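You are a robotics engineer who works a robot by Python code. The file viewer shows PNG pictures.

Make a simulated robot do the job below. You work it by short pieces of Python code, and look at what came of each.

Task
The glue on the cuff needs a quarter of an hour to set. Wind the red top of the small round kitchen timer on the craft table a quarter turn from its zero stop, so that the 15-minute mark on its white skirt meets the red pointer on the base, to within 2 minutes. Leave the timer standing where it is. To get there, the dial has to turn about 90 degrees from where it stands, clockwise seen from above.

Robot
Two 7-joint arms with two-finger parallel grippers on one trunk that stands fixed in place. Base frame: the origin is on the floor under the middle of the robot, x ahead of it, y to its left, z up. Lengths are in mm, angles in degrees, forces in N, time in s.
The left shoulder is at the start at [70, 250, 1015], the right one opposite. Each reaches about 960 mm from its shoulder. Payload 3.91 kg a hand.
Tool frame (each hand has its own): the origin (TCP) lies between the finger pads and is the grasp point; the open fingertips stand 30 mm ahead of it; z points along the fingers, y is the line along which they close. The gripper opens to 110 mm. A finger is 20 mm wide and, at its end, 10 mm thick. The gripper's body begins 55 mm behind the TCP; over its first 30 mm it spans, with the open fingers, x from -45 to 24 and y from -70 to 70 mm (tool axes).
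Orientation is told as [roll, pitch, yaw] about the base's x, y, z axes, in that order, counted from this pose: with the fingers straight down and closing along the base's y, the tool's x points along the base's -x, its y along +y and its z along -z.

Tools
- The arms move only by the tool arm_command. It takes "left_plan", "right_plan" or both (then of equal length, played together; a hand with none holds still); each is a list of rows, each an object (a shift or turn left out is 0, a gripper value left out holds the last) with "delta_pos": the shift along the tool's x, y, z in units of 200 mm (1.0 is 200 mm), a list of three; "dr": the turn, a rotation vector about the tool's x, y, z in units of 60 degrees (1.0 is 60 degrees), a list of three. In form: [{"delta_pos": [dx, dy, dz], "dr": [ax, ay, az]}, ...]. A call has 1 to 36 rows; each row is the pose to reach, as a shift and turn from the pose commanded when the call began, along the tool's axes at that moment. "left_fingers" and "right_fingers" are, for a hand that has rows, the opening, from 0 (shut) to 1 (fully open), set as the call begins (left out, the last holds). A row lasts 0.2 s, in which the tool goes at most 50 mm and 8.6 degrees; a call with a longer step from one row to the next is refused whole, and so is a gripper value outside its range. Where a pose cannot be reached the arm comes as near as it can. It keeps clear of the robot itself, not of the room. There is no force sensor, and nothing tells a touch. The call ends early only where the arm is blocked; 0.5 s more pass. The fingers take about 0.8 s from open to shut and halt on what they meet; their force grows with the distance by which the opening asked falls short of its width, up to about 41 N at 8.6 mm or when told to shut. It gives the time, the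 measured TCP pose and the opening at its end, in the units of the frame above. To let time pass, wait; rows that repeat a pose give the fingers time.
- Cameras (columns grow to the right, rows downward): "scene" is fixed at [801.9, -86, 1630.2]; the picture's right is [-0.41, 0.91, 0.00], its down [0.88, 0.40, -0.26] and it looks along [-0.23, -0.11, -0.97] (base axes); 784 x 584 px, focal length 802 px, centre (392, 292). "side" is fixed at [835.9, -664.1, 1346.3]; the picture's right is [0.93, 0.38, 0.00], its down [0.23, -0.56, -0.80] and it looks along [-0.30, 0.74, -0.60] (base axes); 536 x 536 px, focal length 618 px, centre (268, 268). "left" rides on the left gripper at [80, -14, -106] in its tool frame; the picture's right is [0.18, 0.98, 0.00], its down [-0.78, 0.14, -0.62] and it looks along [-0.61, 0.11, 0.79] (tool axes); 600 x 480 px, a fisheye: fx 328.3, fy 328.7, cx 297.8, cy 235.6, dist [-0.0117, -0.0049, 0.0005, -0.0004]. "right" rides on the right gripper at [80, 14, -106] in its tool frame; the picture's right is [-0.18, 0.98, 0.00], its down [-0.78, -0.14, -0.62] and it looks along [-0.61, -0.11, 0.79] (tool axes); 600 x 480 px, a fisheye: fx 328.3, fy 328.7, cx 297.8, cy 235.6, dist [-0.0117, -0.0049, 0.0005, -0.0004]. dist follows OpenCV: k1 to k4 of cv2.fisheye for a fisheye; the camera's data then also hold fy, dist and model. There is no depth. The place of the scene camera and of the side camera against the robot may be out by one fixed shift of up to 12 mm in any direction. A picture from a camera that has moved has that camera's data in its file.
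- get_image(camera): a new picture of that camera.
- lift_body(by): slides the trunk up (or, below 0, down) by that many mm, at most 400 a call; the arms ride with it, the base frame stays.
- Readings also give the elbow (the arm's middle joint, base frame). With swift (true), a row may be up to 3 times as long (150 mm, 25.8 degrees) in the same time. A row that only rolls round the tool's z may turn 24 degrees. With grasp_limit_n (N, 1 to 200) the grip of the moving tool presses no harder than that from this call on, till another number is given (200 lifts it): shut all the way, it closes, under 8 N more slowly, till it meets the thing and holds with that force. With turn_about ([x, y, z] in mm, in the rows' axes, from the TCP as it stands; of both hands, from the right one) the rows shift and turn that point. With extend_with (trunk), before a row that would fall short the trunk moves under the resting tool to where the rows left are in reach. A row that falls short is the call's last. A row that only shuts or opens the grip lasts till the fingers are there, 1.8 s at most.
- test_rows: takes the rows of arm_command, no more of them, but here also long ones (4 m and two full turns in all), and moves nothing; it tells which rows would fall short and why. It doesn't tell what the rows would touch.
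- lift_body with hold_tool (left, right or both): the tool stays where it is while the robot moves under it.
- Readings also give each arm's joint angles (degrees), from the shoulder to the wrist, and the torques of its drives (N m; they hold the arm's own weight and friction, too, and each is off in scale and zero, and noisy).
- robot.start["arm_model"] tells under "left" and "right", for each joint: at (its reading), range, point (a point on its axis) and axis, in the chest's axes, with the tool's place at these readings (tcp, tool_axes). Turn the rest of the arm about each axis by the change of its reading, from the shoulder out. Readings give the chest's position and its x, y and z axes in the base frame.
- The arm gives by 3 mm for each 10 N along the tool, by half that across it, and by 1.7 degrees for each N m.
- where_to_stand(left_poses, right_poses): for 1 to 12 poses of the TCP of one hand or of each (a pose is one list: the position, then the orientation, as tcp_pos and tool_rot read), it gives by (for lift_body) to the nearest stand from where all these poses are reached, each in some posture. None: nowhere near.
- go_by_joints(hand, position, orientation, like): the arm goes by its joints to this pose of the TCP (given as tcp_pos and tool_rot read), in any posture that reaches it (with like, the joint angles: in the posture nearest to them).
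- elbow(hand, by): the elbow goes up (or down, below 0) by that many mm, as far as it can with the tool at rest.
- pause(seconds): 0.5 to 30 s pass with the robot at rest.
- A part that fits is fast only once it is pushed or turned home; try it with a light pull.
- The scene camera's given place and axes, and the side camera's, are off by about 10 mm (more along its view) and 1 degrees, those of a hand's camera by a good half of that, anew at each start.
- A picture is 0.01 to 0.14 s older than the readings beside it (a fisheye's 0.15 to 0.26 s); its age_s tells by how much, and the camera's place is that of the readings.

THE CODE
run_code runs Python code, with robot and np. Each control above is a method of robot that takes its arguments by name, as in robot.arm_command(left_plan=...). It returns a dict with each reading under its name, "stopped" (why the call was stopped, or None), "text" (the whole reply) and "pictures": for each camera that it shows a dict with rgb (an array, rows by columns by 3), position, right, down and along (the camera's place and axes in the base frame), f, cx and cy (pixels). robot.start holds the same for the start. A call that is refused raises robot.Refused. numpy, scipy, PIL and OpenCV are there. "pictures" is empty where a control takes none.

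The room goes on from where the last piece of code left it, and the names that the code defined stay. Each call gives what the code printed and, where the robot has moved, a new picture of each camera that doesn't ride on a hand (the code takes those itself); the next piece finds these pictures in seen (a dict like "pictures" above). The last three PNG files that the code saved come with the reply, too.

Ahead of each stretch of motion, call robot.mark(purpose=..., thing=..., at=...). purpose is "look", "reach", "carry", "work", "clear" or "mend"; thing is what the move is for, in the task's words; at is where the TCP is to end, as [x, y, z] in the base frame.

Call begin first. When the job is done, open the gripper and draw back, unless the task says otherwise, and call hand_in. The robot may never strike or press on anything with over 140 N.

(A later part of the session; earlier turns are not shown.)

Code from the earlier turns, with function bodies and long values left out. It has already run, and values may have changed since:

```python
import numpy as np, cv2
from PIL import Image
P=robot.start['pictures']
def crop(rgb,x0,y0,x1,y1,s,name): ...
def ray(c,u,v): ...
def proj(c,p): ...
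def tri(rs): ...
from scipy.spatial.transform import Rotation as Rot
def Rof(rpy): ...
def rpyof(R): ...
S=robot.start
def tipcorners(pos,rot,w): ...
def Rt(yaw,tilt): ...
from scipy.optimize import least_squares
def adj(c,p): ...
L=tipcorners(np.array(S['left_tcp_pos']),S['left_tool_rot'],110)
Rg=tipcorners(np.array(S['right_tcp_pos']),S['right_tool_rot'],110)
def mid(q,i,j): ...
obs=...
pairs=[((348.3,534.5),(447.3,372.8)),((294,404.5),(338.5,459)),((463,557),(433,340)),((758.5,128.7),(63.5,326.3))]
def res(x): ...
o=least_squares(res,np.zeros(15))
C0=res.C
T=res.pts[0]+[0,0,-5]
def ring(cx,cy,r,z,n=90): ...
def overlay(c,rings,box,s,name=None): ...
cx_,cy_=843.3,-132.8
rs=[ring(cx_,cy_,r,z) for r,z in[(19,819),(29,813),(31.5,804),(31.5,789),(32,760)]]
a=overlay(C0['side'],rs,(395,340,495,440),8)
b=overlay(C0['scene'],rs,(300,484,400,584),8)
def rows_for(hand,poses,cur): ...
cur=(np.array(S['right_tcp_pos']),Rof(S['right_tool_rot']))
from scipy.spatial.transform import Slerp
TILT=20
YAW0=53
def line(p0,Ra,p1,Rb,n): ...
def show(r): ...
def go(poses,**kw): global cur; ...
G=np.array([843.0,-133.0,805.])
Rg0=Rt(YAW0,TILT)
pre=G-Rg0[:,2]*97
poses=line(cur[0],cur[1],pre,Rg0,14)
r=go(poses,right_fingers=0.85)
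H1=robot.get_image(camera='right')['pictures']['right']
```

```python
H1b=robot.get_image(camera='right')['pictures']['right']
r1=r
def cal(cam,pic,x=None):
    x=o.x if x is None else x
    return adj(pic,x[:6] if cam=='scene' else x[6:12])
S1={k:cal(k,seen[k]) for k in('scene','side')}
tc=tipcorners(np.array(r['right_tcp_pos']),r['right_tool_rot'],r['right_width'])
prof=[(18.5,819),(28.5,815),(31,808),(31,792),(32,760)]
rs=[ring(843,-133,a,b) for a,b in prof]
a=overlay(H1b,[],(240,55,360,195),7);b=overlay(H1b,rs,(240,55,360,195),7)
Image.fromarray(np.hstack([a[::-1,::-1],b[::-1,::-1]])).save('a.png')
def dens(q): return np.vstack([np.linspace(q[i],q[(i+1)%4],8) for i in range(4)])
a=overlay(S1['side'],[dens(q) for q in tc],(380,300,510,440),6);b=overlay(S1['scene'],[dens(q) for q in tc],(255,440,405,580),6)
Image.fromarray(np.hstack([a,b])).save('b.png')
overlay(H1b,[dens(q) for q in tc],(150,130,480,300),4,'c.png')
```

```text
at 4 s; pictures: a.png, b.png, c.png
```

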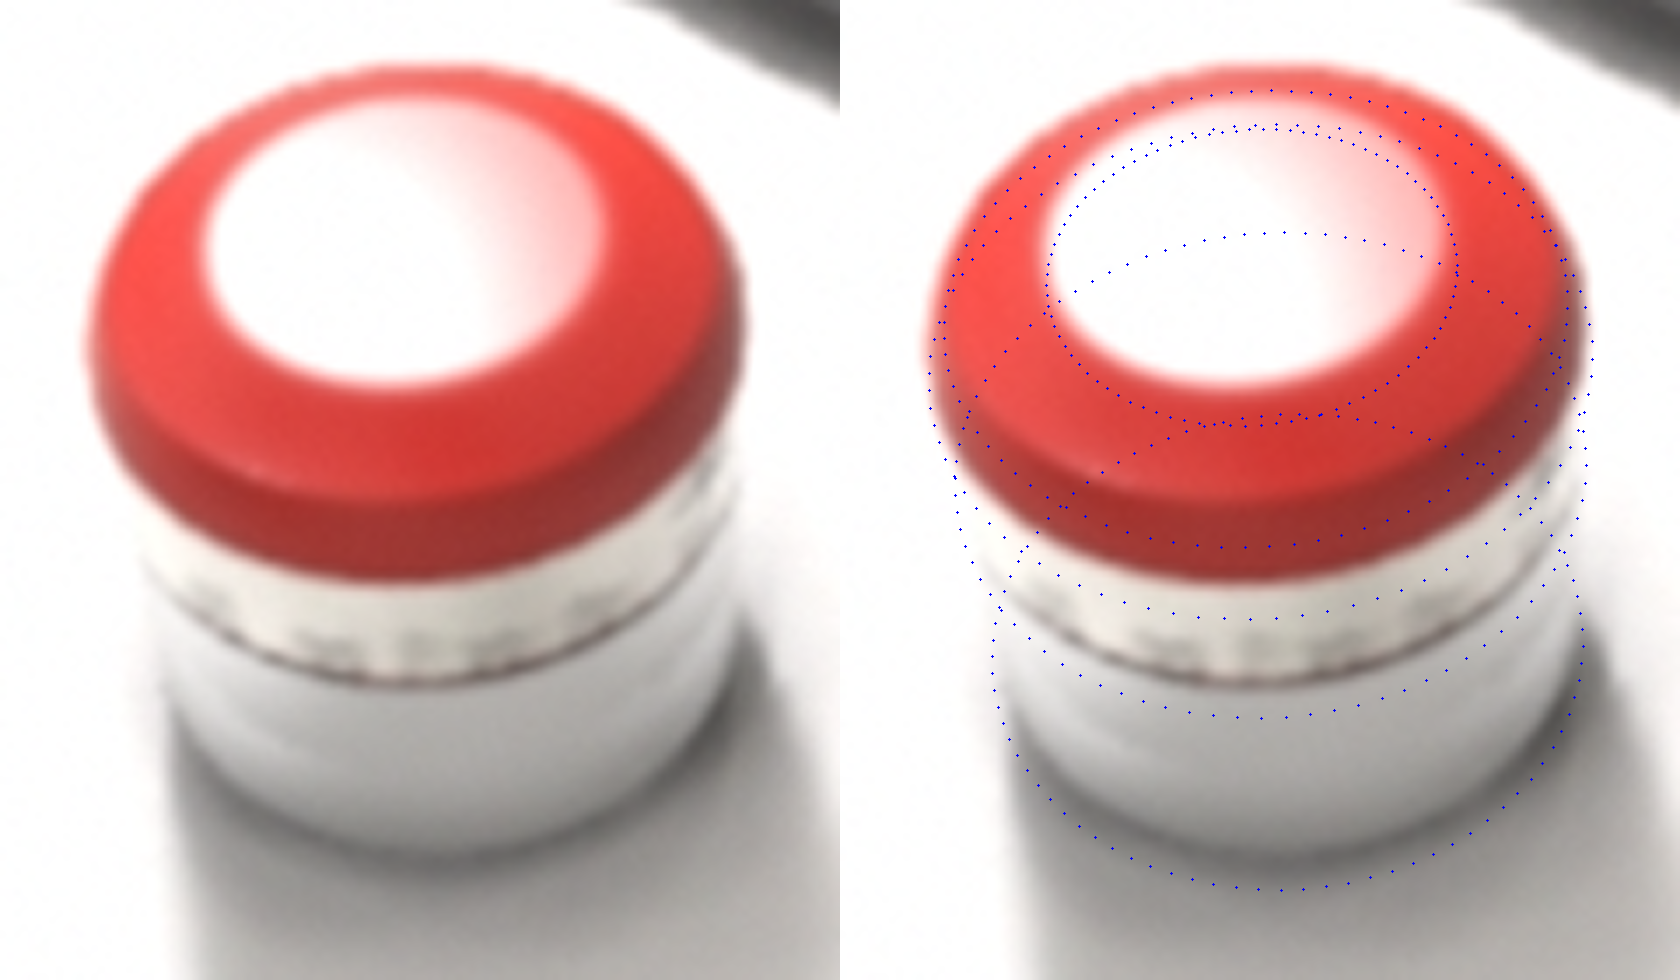

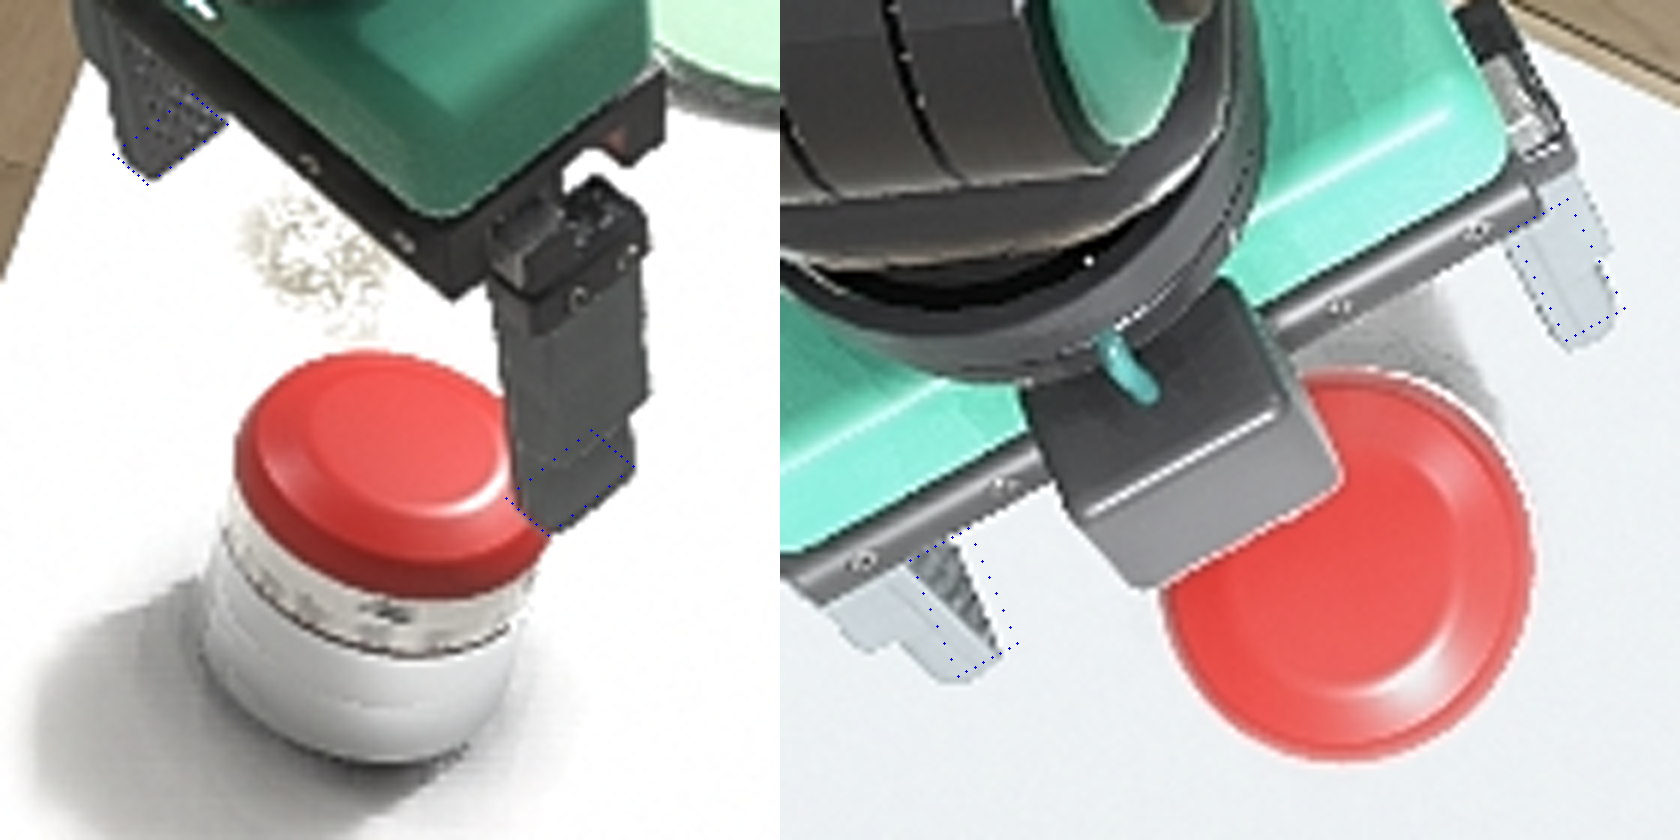

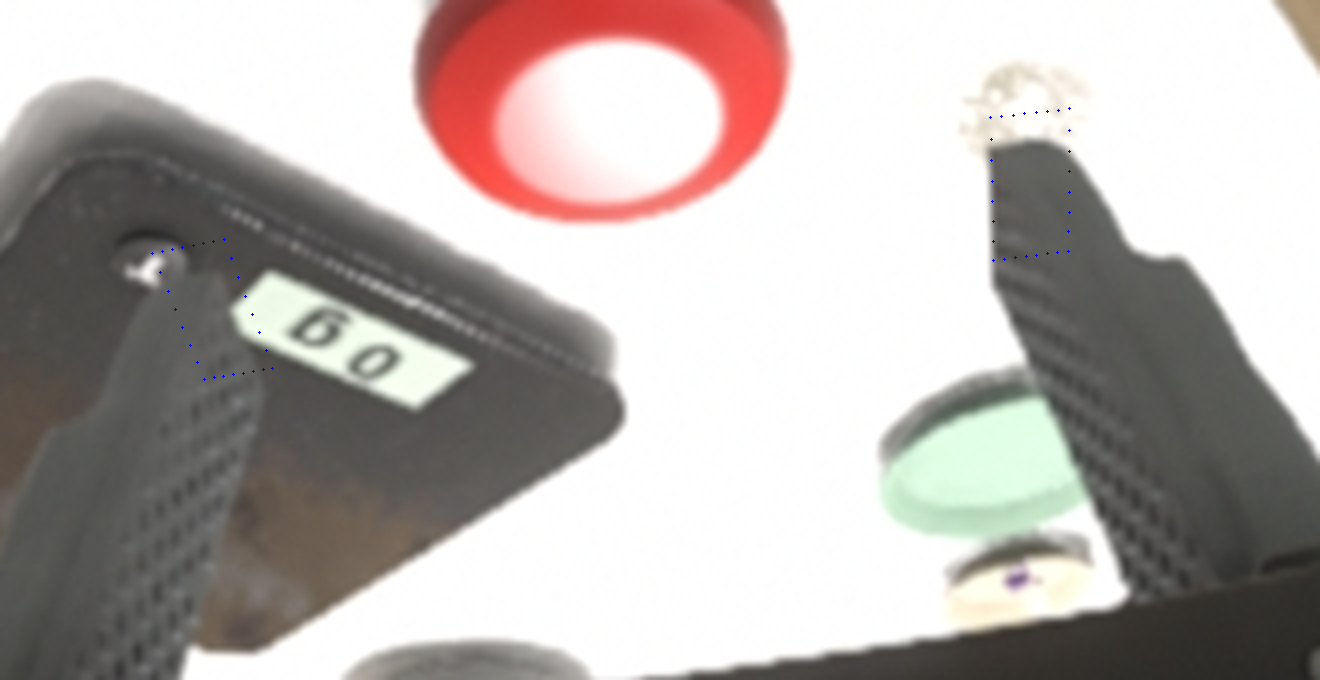

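```python
def redmask_edge(rgb,box):
    x0,y0,x1,y1=box;s=4
    t=cv2.resize(rgb[y0:y1,x0:x1].astype(np.float32),None,fx=s,fy=s,interpolation=cv2.INTER_CUBIC)
    red=t[...,0]-(t[...,1]+t[...,2])/2
    m=(red>60).astype(np.uint8)
    cs,_=cv2.findContours(m,cv2.RETR_EXTERNAL,cv2.CHAIN_APPROX_NONE)
    c=max(cs,key=cv2.contourArea)[:,0,:]
    return (c+.5)/s-.5+[x0,y0]
def sil_res(c,edge,cx,cy,prof):
    pts=np.vstack([proj(c,ring(cx,cy,a,b,120)) for a,b in prof]).astype(np.float32)
    out=[]
    for a in np.linspace(0,2*np.pi,24,endpoint=False):
        d=np.array([np.cos(a),np.sin(a)]);out.append((pts@d).max()-(edge@d).max())
    return np.array(out)
E={'scene':redmask_edge(P['scene']['rgb'],(305,490,395,580)),'side':redmask_edge(P['side']['rgb'],(405,345,490,415)),'h':redmask_edge(H1b['rgb'],(240,100,360,195))}
def hadj(c,p):
    d=dict(c);B=np.stack([c['right'],c['down'],c['along']],1)
    return adj(c,np.r_[B@p[:3],B@p[3:6]])
# fingertip corners (inner faces) seen by the hand camera
hobs=[(tc[1][1],(150+989/4-.5,130+146/4-.5)),(tc[1][0],(150+995/4-.5,130+286/4-.5)),(tc[0][1],(150+222/4-.5,130+268/4-.5)),(tc[0][0],(150+265/4-.5,130+392/4-.5))]
obs2=obs+[('scene',mid(tc[1],0,3),(255+(1597-780)/6-.5,440+336/6-.5)),('scene',mid(tc[0],0,3),(255+(980-780)/6-.5,440+673/6-.5)),
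 ('side',tc[0][2],(380+552/6-.5,300+536/6-.5)),('side',tc[0][3],(380+636/6-.5,300+468/6-.5)),('side',tc[1][1],(380+152/6-.5,300+183/6-.5))]
def res2(x):
    C={'scene':adj(P['scene'],x[:6]),'side':adj(P['side'],x[6:12]),'h':hadj(H1b,x[15:21])}
    r=[]
    for cam,p,uv in obs2: r+=list((proj(C[cam],p)[0]-uv)/0.8)
    for p,uv in hobs: r+=list((proj(C['h'],p)[0]-uv)/1.2)
    pts=[]
    for (a,b),sg in zip(pairs,(1,1,2.5,1)):
        p,e=tri([ray(C['scene'],*a),ray(C['side'],*b)]);r.append(e[0]/sg);pts.append(p)
    cx,cy,zl,rl,dz,r2=x[21:27]
    pr=[(rl,zl),(r2,zl+dz),(18,zl+dz+4.5)]
    for k in C: r+=list(sil_res(C[k],E[k],cx,cy,pr)/0.8)
    r+=list((x[:3]-x[12:15])/7)+list(x[3:6]/.7)+list((x[6:9]-x[12:15])/7)+list(x[9:12]/.7)+list(x[12:15]/6)+list(x[15:18]/3.5)+list(x[18:21]/.5)
    res2.C=C;res2.pts=pts
    return np.array(r)
o2=least_squares(res2,np.r_[o.x,np.zeros(6),843,-133,808,31,7,28.5],diff_step=None)
print(o2.x.round(2),np.sqrt(np.mean(res2(o2.x)**2)),np.round(res2.pts,1))
C2=res2.C;TX,TY,ZL,RL=o2.x[21:25]
def unwrap(c,cx,cy,a0=0,a1=360,r=31,z0=None,z1=None,k=4):
    z0=ZL-52 if z0 is None else z0;z1=ZL+4 if z1 is None else z1
    A,Z=np.meshgrid(np.radians(np.arange(a0,a1,1/k)),np.arange(z1,z0,-0.54/k))
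    p=np.stack([cx+r*np.cos(A),cy+r*np.sin(A),Z],-1).reshape(-1,3)
    uv=proj(c,p).reshape(*A.shape,2).astype(np.float32)
    im=cv2.remap(c['rgb'],uv[...,0],uv[...,1],cv2.INTER_CUBIC)
    v=c['position']-p;vis=((v[:,0]*np.cos(A).ravel()+v[:,1]*np.sin(A).ravel())>0).reshape(A.shape)
    im[~vis]=60
    for a in range(int(np.ceil(a0/10)*10),a1,10):
        cv2.line(im,(int((a-a0)*k),0),(int((a-a0)*k),10),(0,0,255),1)
        if a%30==0: cv2.putText(im,str(a),(int((a-a0)*k)-14,24),0,.5,(0,255,255),1)
    return im
Image.fromarray(np.vstack([unwrap(C2['side'],TX,TY,130,370,k=5),unwrap(C2['h'],TX,TY,130,370,k=5)])).save('a.png')
```

```text
[ 2.6000e-01 -1.2430e+01 -9.7000e-01 -5.9000e-01  2.3000e-01  6.7000e-01
  4.5200e+00 -1.0500e+01  4.8200e+00 -3.5000e-01  8.0000e-02  2.4000e-01
  1.4200e+00 -6.8200e+00  1.1500e+00  2.7000e-01 -2.9700e+00  5.6000e-01
  1.5000e-01  4.0000e-02 -2.0000e-02  8.4208e+02 -1.3289e+02  8.0782e+02
  3.0600e+01  7.5100e+00  2.8540e+01] 0.7373948670620377 [[ 842.3 -133.1  818.8]
 [ 749.5 -248.7  755.1]
 [ 814.6  -19.   760.1]
 [ -98.7  215.2  272.4]]
at 4 s; pictures: a.png
```

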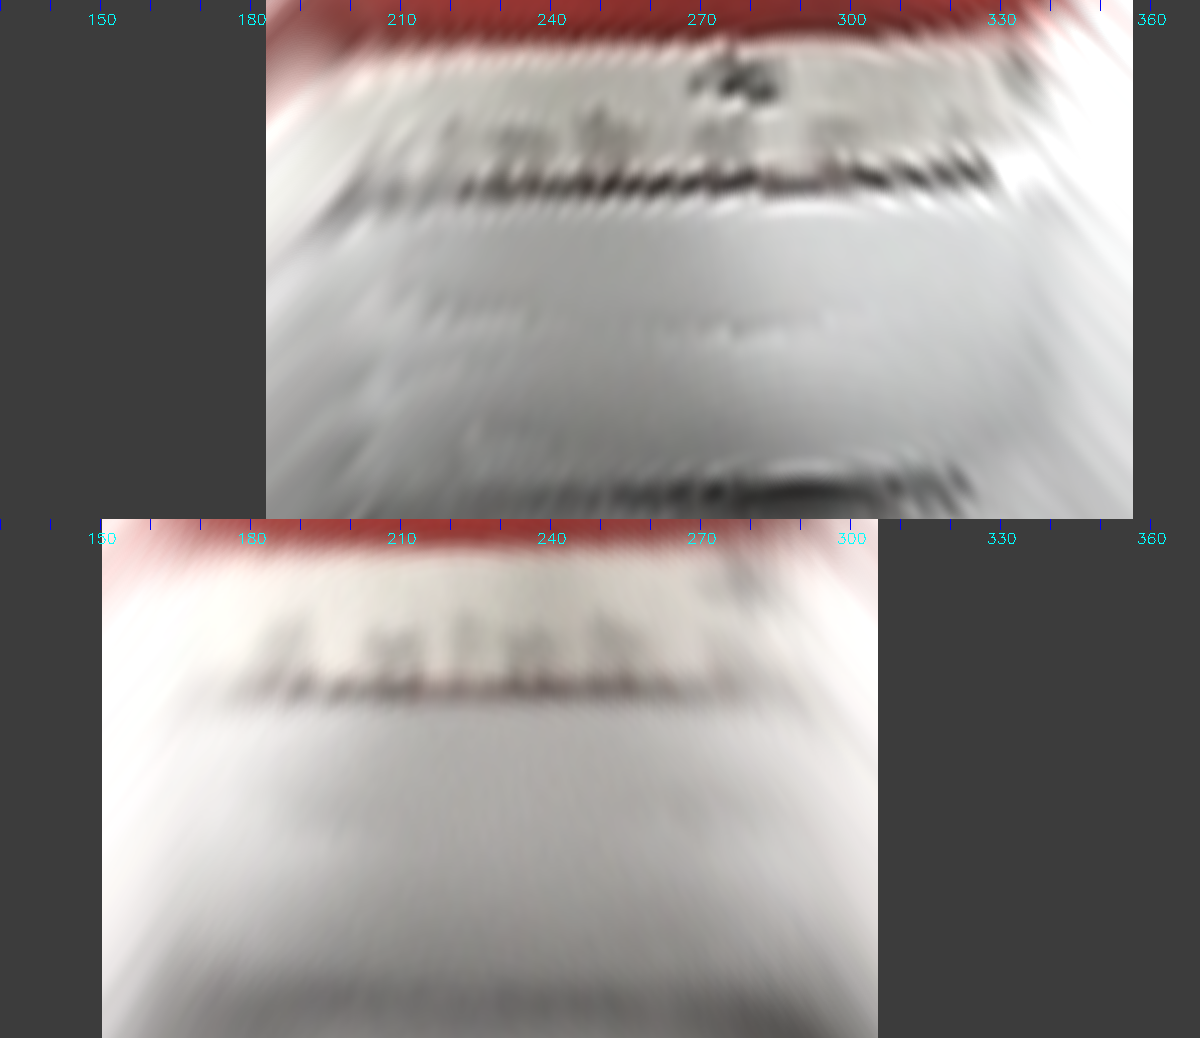

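```python
G=np.array([TX,TY,806.5]);corr=np.array([0.3,-1.0,1.0])
grasp=G-Rg0[:,2]*22+corr
poses=line(cur[0],cur[1],grasp,Rg0,6)
robot.mark(purpose='reach',thing='red top of the kitchen timer',at=[float(v) for v in grasp])
r=go(poses);r2=r
print('pad point',np.array(r['right_tcp_pos'])+Rof(r['right_tool_rot'])[:,2]*22)
def handpic():
    return hadj(robot.get_image(camera='right')['pictures']['right'],o2.x[15:21])
def sidepic():
    return adj(robot.get_image(camera='side')['pictures']['side'],o2.x[6:12])
H2=handpic();Sd2=sidepic()
prof=[(18,ZL+12),(28.5,ZL+7.5),(RL,ZL),(RL,792)]
a=overlay(H2,[ring(TX,TY,a,b) for a,b in prof],(150,70,480,320),4)
Image.fromarray(a[::-1,::-1]).save('a.png')
overlay(Sd2,[],(385,320,505,440),7,'b.png')
Image.fromarray(np.vstack([unwrap(Sd2,TX,TY,130,370,k=5),unwrap(H2,TX,TY,130,370,k=5)])).save('c.png')
```

```text
{'stopped': None, 'clock': 5.5, 'right_tcp_pos': [837.4, -137.8, 829.8], 'right_tool_rot': [-0.1, -19.7, 53.4], 'right_width': 94.1, 'right_joint angles': [81.8, 15.5, -68.9, 45.0, 79.5, -79.5, -26.8], 'right_joint torques': [34.08, 2.33, 8.44, 5.22, 0.06, 0.52, -0.01], 'right_elbow': [456.8, -339.3, 971.1], "right joints allow a turn about the tool's z of": [200.0, -140.0], 'chest position': [6.0, 1.3, 1019.0]}
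cmd [ 837.9 -139.9  828.2] [ -0. -20.  53.]
pad point [ 841.85247995 -131.86913123  809.08767956]
at 5 s; pictures: scene, side, a.png, b.png, c.png
```

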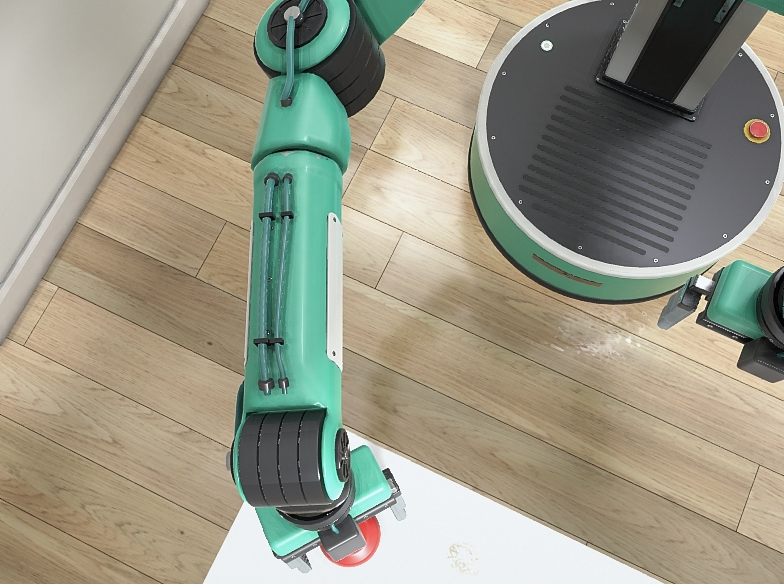

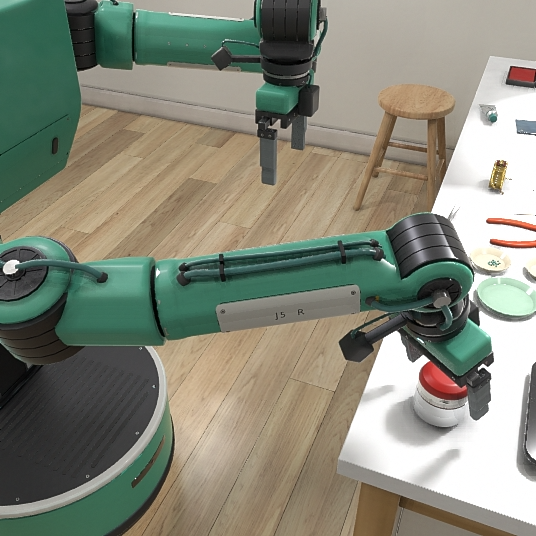

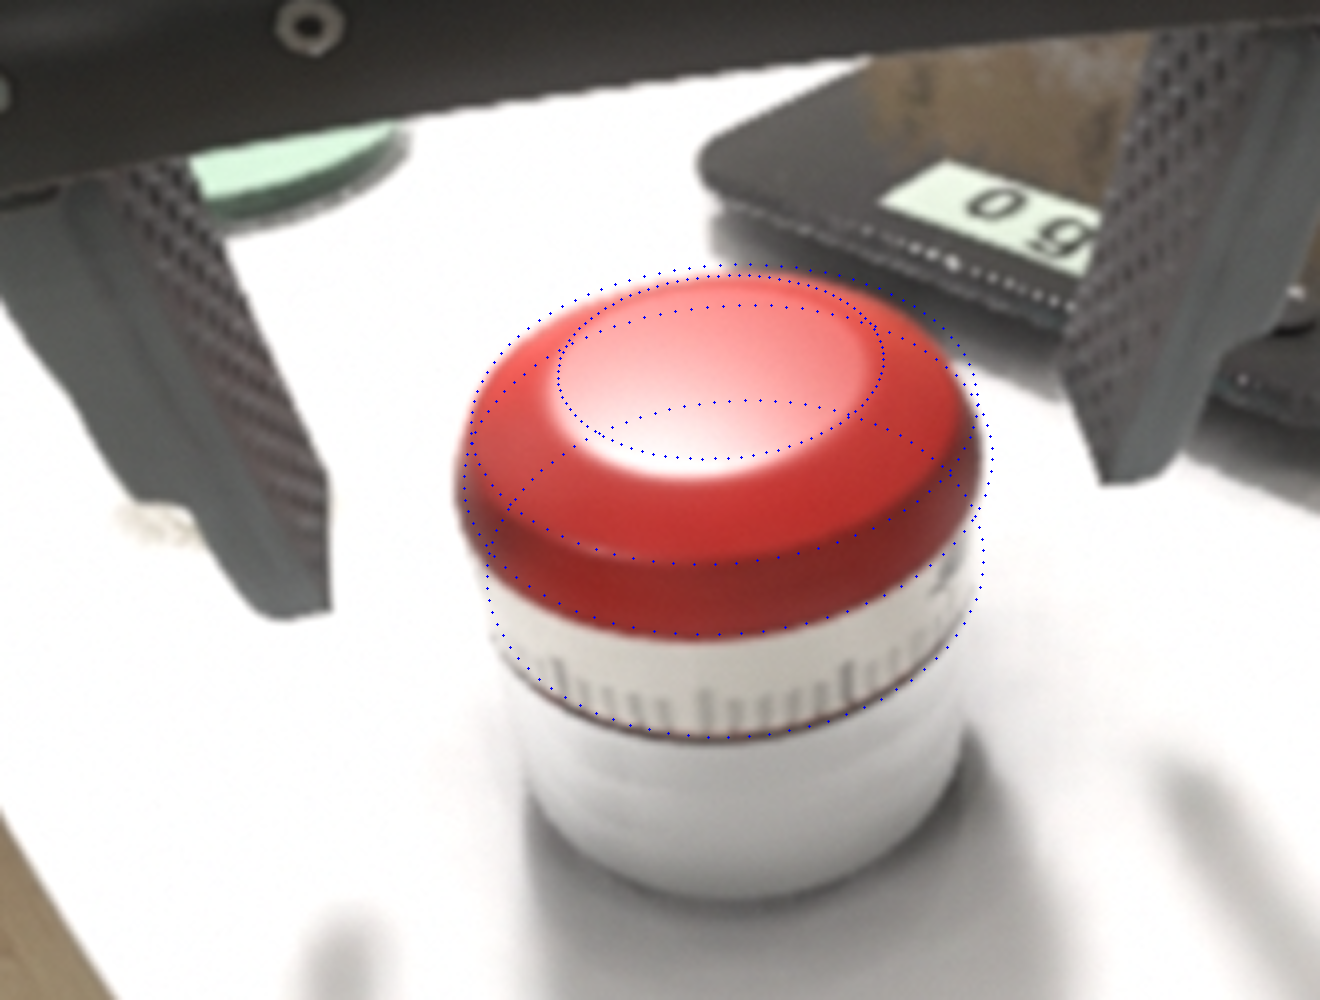

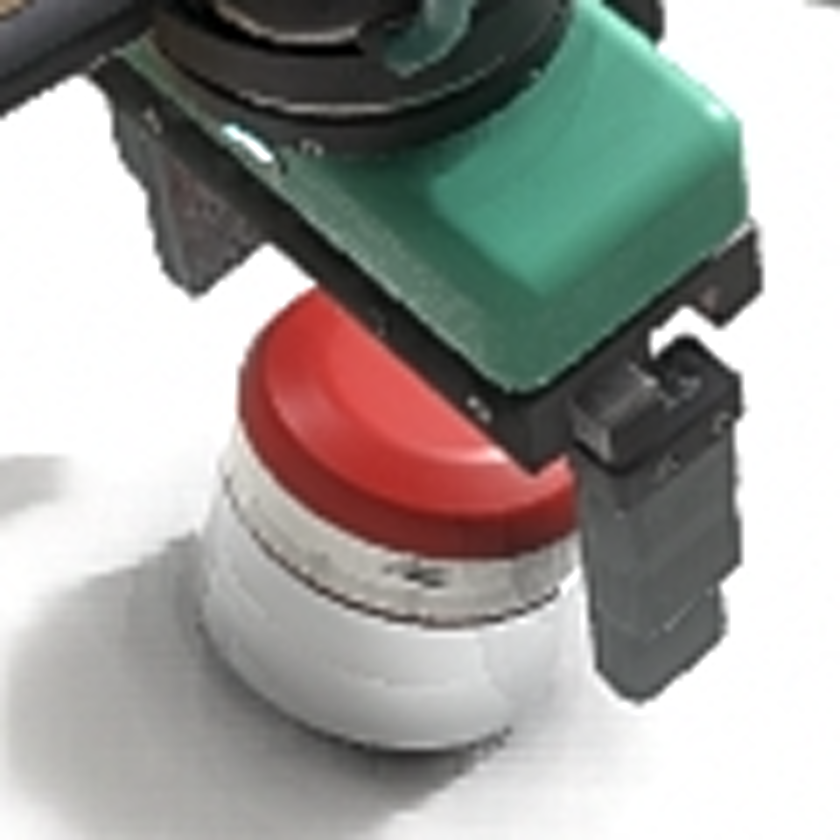

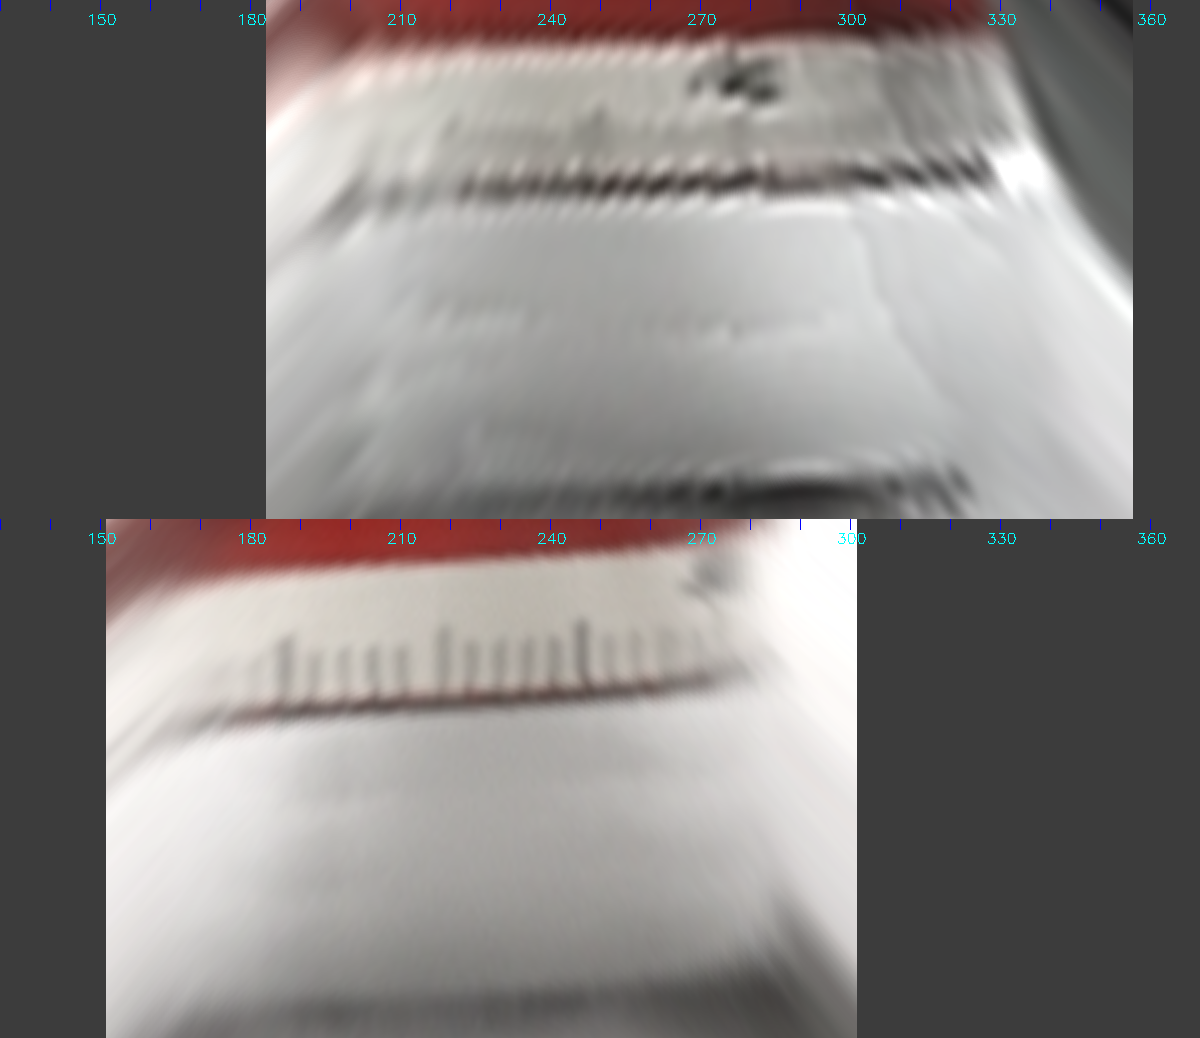

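```python
def avgpic(fn,n=6):
    ps=[fn() for _ in range(n)];d=dict(ps[-1]);d['rgb']=np.clip(np.mean([p['rgb'] for p in ps],0),0,255).round().astype(np.uint8)
    return d
H2=avgpic(handpic);Sd2=avgpic(sidepic)
E2=redmask_edge(H2['rgb'],(215,140,385,270))
def f(x): 
    pr=[(RL,x[2]),(28.54,x[2]+7.5),(18,x[2]+12)]
    return sil_res(H2,E2,x[0],x[1],pr)
q=least_squares(f,[TX,TY,ZL],diff_step=1e-4,x_scale=1);print(q.x,np.std(q.fun))
Rm=Rof(r['right_tool_rot']);pm=np.array(r['right_tcp_pos'])
print('red lower ring centre in tool',Rm.T@(q.x-pm), 'fixed-camera estimate',Rm.T@(np.array([TX,TY,ZL])-pm))
def enh(im,s=12,g=6):
    y=im.astype(np.float32).mean(2);return np.clip(128+g*(y-cv2.GaussianBlur(y,(0,0),s)),0,255).astype(np.uint8)
u=np.vstack([unwrap(Sd2,TX,TY,150,350,k=4),unwrap(H2,q.x[0],q.x[1],150,350,k=4,z0=q.x[2]-52,z1=q.x[2]+4)])
Image.fromarray(np.hstack([u,np.dstack([enh(u,12,10)]*3)])).save('a.png')
overlay(Sd2,[],(420,385,470,420),20,'b.png')
```

```text
[ 843.38817    -129.48112909  804.2935081 ] 1.10227441191322
red lower ring centre in tool [-1.05085489  0.20045147 27.4681351 ] fixed-camera estimate [ 1.07123617 -0.78831216 22.96856156]
at 5 s; pictures: a.png, b.png
```

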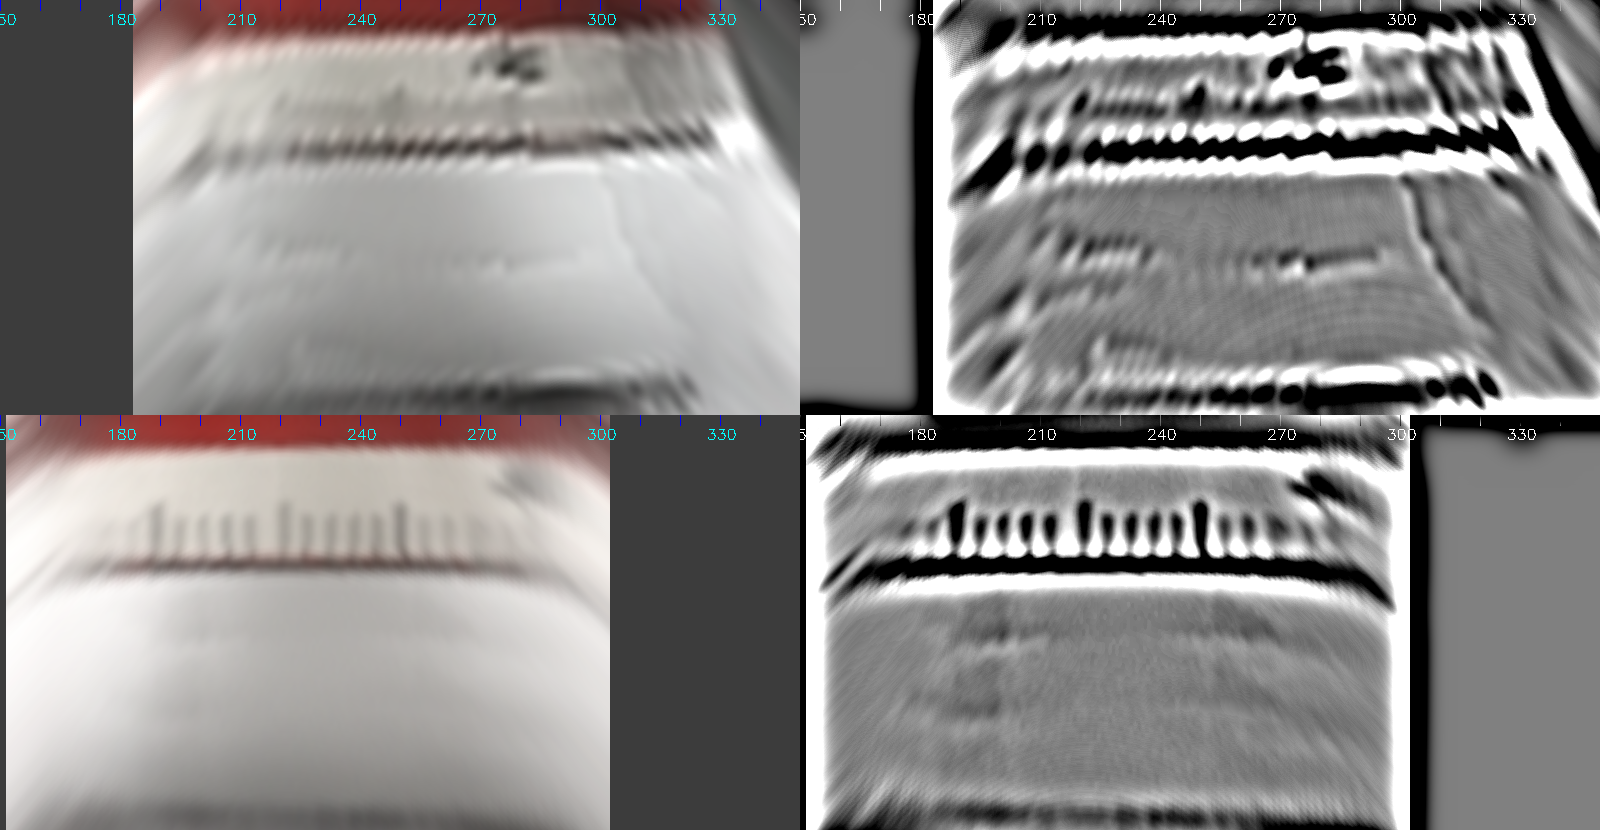

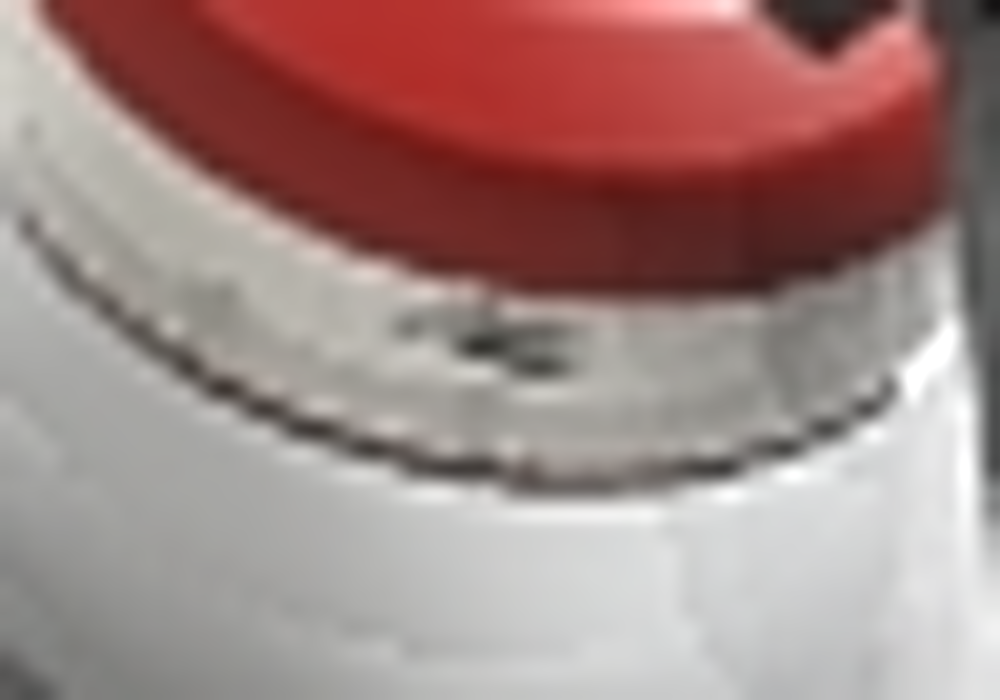

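```python
c=C2['scene'];k=4
A,Rr=np.meshgrid(np.radians(np.arange(0,360,1/k)),np.arange(40,24,-0.1))
p=np.stack([TX+Rr*np.cos(A),TY+Rr*np.sin(A),np.full(A.shape,ZL)],-1).reshape(-1,3)
uv=proj(c,p).reshape(*A.shape,2).astype(np.float32)
ims=[]
for rgb in(P['scene']['rgb'],S1['scene']['rgb']):
    im=cv2.remap(rgb,uv[...,0],uv[...,1],cv2.INTER_CUBIC)
    for a in range(0,360,30): cv2.putText(im,str(a),(a*k-10,14),0,.5,(0,0,255),1)
    f_=im.astype(np.float32);red=np.clip((f_[...,0]-f_[...,1])*3+40,0,255).astype(np.uint8)
    ims+=[im,np.dstack([red]*3)]
Image.fromarray(np.vstack(ims)).save('a.png')
Image.fromarray(P['scene']['rgb'][495:575,310:390]).resize((1120,1120),Image.NEAREST).save('b.png')
t=H2['rgb'][150:225,220:290][::-1,::-1].astype(np.float32)
Image.fromarray(np.clip((t-120)*1.9,0,255).astype(np.uint8)).resize((980,1050),Image.BICUBIC).save('c.png')
```

```text
at 5 s; pictures: a.png, b.png, c.png
```

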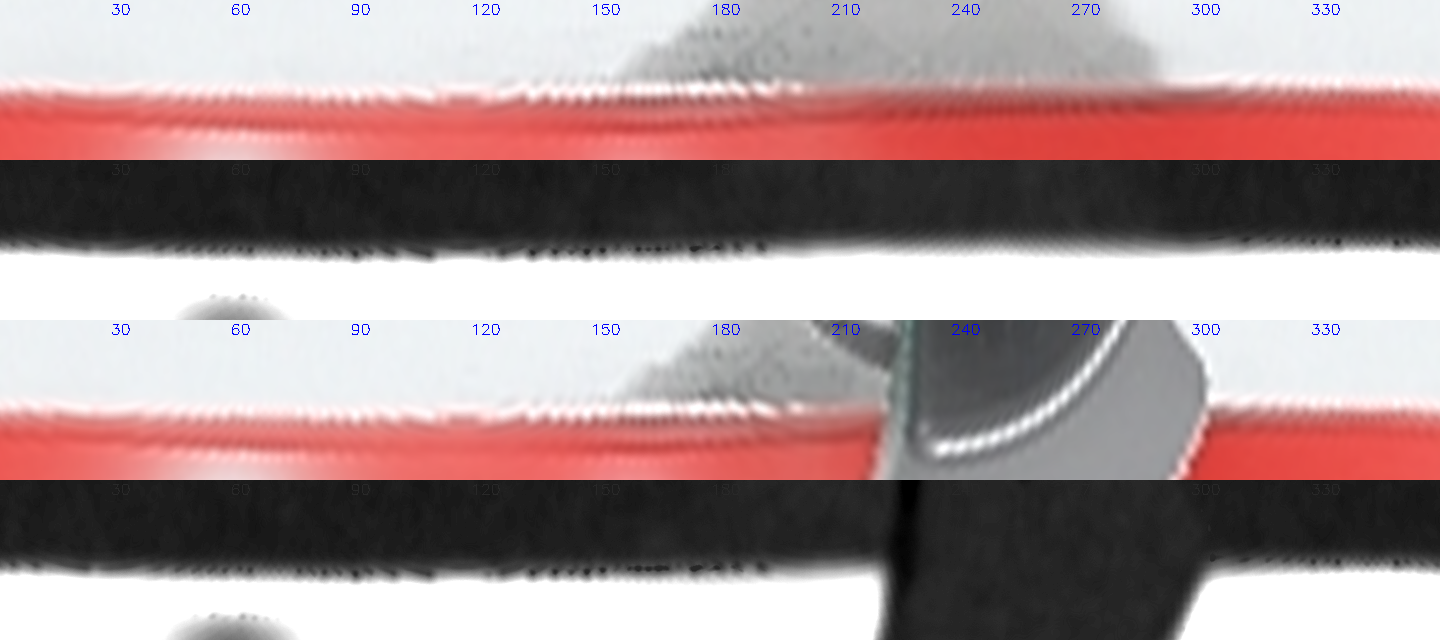

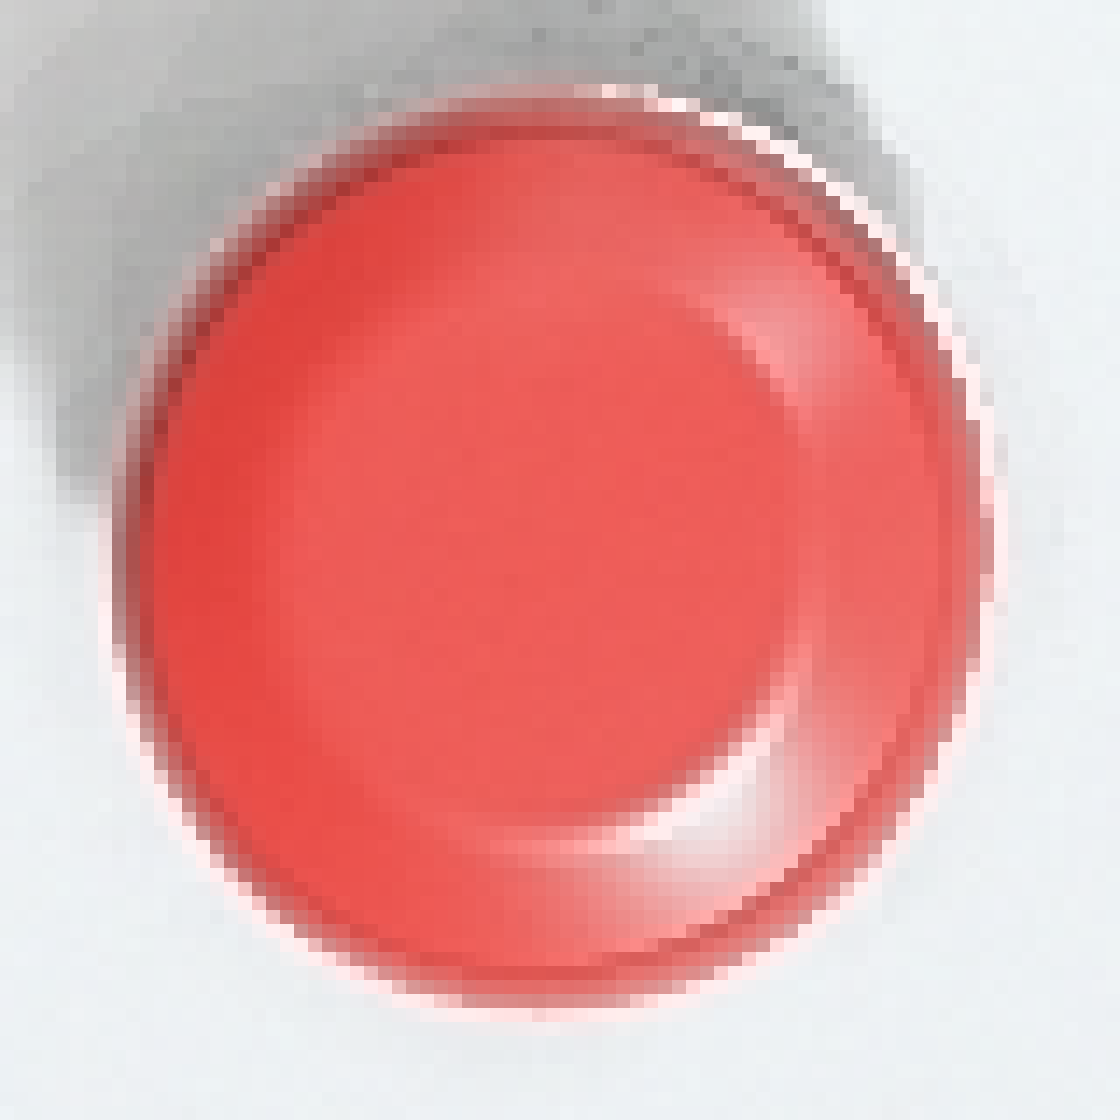

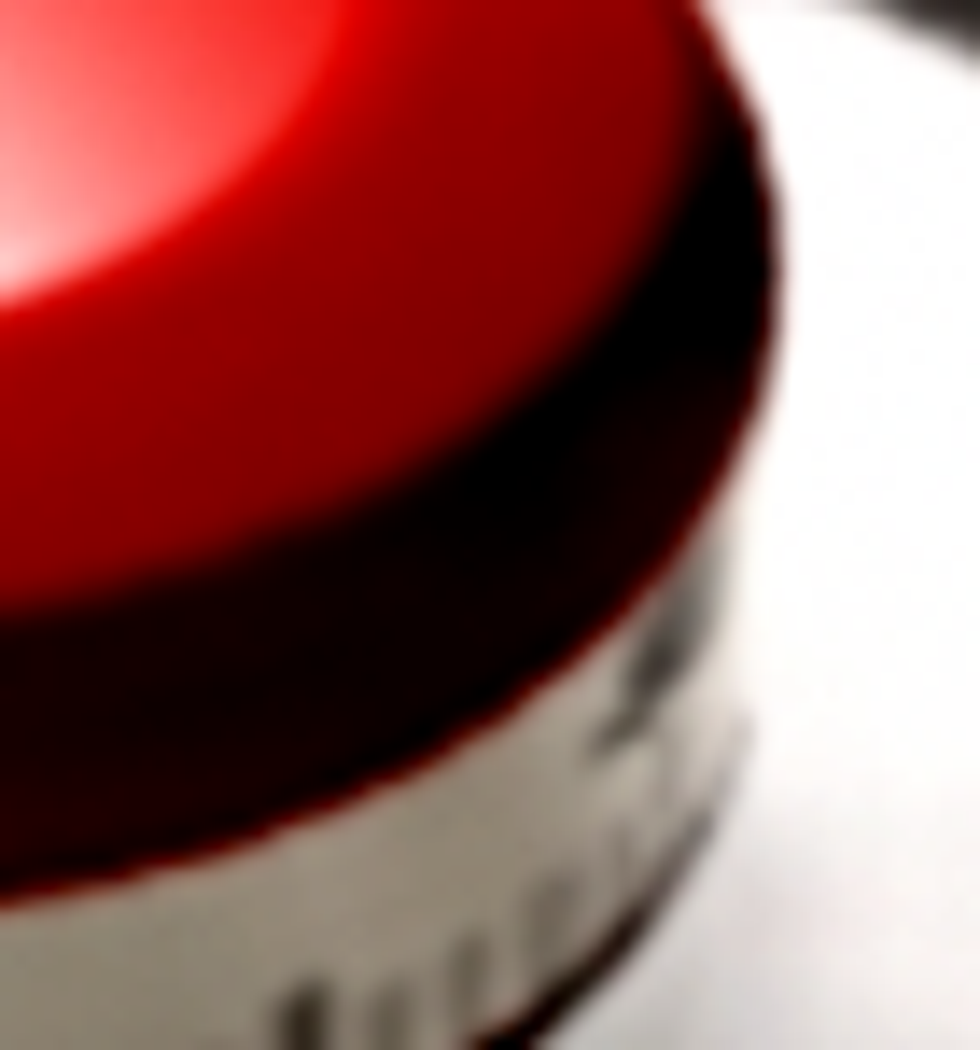

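```python
AX=np.array([842.25,-134.1])
pc=np.r_[AX,804.3]-Rg0[:,2]*22
poses=line(cur[0],Rg0,pc,Rg0,2)+[(pc,Rg0)]*3
robot.mark(purpose='reach',thing='red top of the kitchen timer',at=[float(v) for v in pc])
r=go(poses,right_fingers=0.0,grasp_limit_n=25);r3=r
print('pad point',np.array(r['right_tcp_pos'])+Rof(r['right_tool_rot'])[:,2]*22)
H3=avgpic(handpic,3);Sd3=avgpic(sidepic,3)
a=overlay(H3,[],(180,80,440,320),4)
Image.fromarray(a[::-1,::-1]).save('a.png')
overlay(Sd3,[],(385,320,505,440),7,'b.png')
```

```text
{'stopped': None, 'clock': 6.9, 'right_tcp_pos': [838.9, -137.9, 826.6], 'right_tool_rot': [-0.1, -19.9, 53.5], 'right_width': 60.9, 'right_joint angles': [81.5, 15.4, -68.8, 44.8, 79.4, -79.2, -27.0], 'right_joint torques': [35.01, 1.94, 8.47, 4.97, 0.12, 0.43, -0.04], 'right_elbow': [455.5, -338.2, 968.1], "right joints allow a turn about the tool's z of": [200.0, -140.0], 'chest position': [5.8, 1.3, 1019.0]}
cmd [ 837.7 -140.1  825. ] [ -0. -20.  53.]
pad point [ 843.38510037 -131.90328711  805.91369271]
at 7 s; pictures: scene, side, a.png, b.png
```

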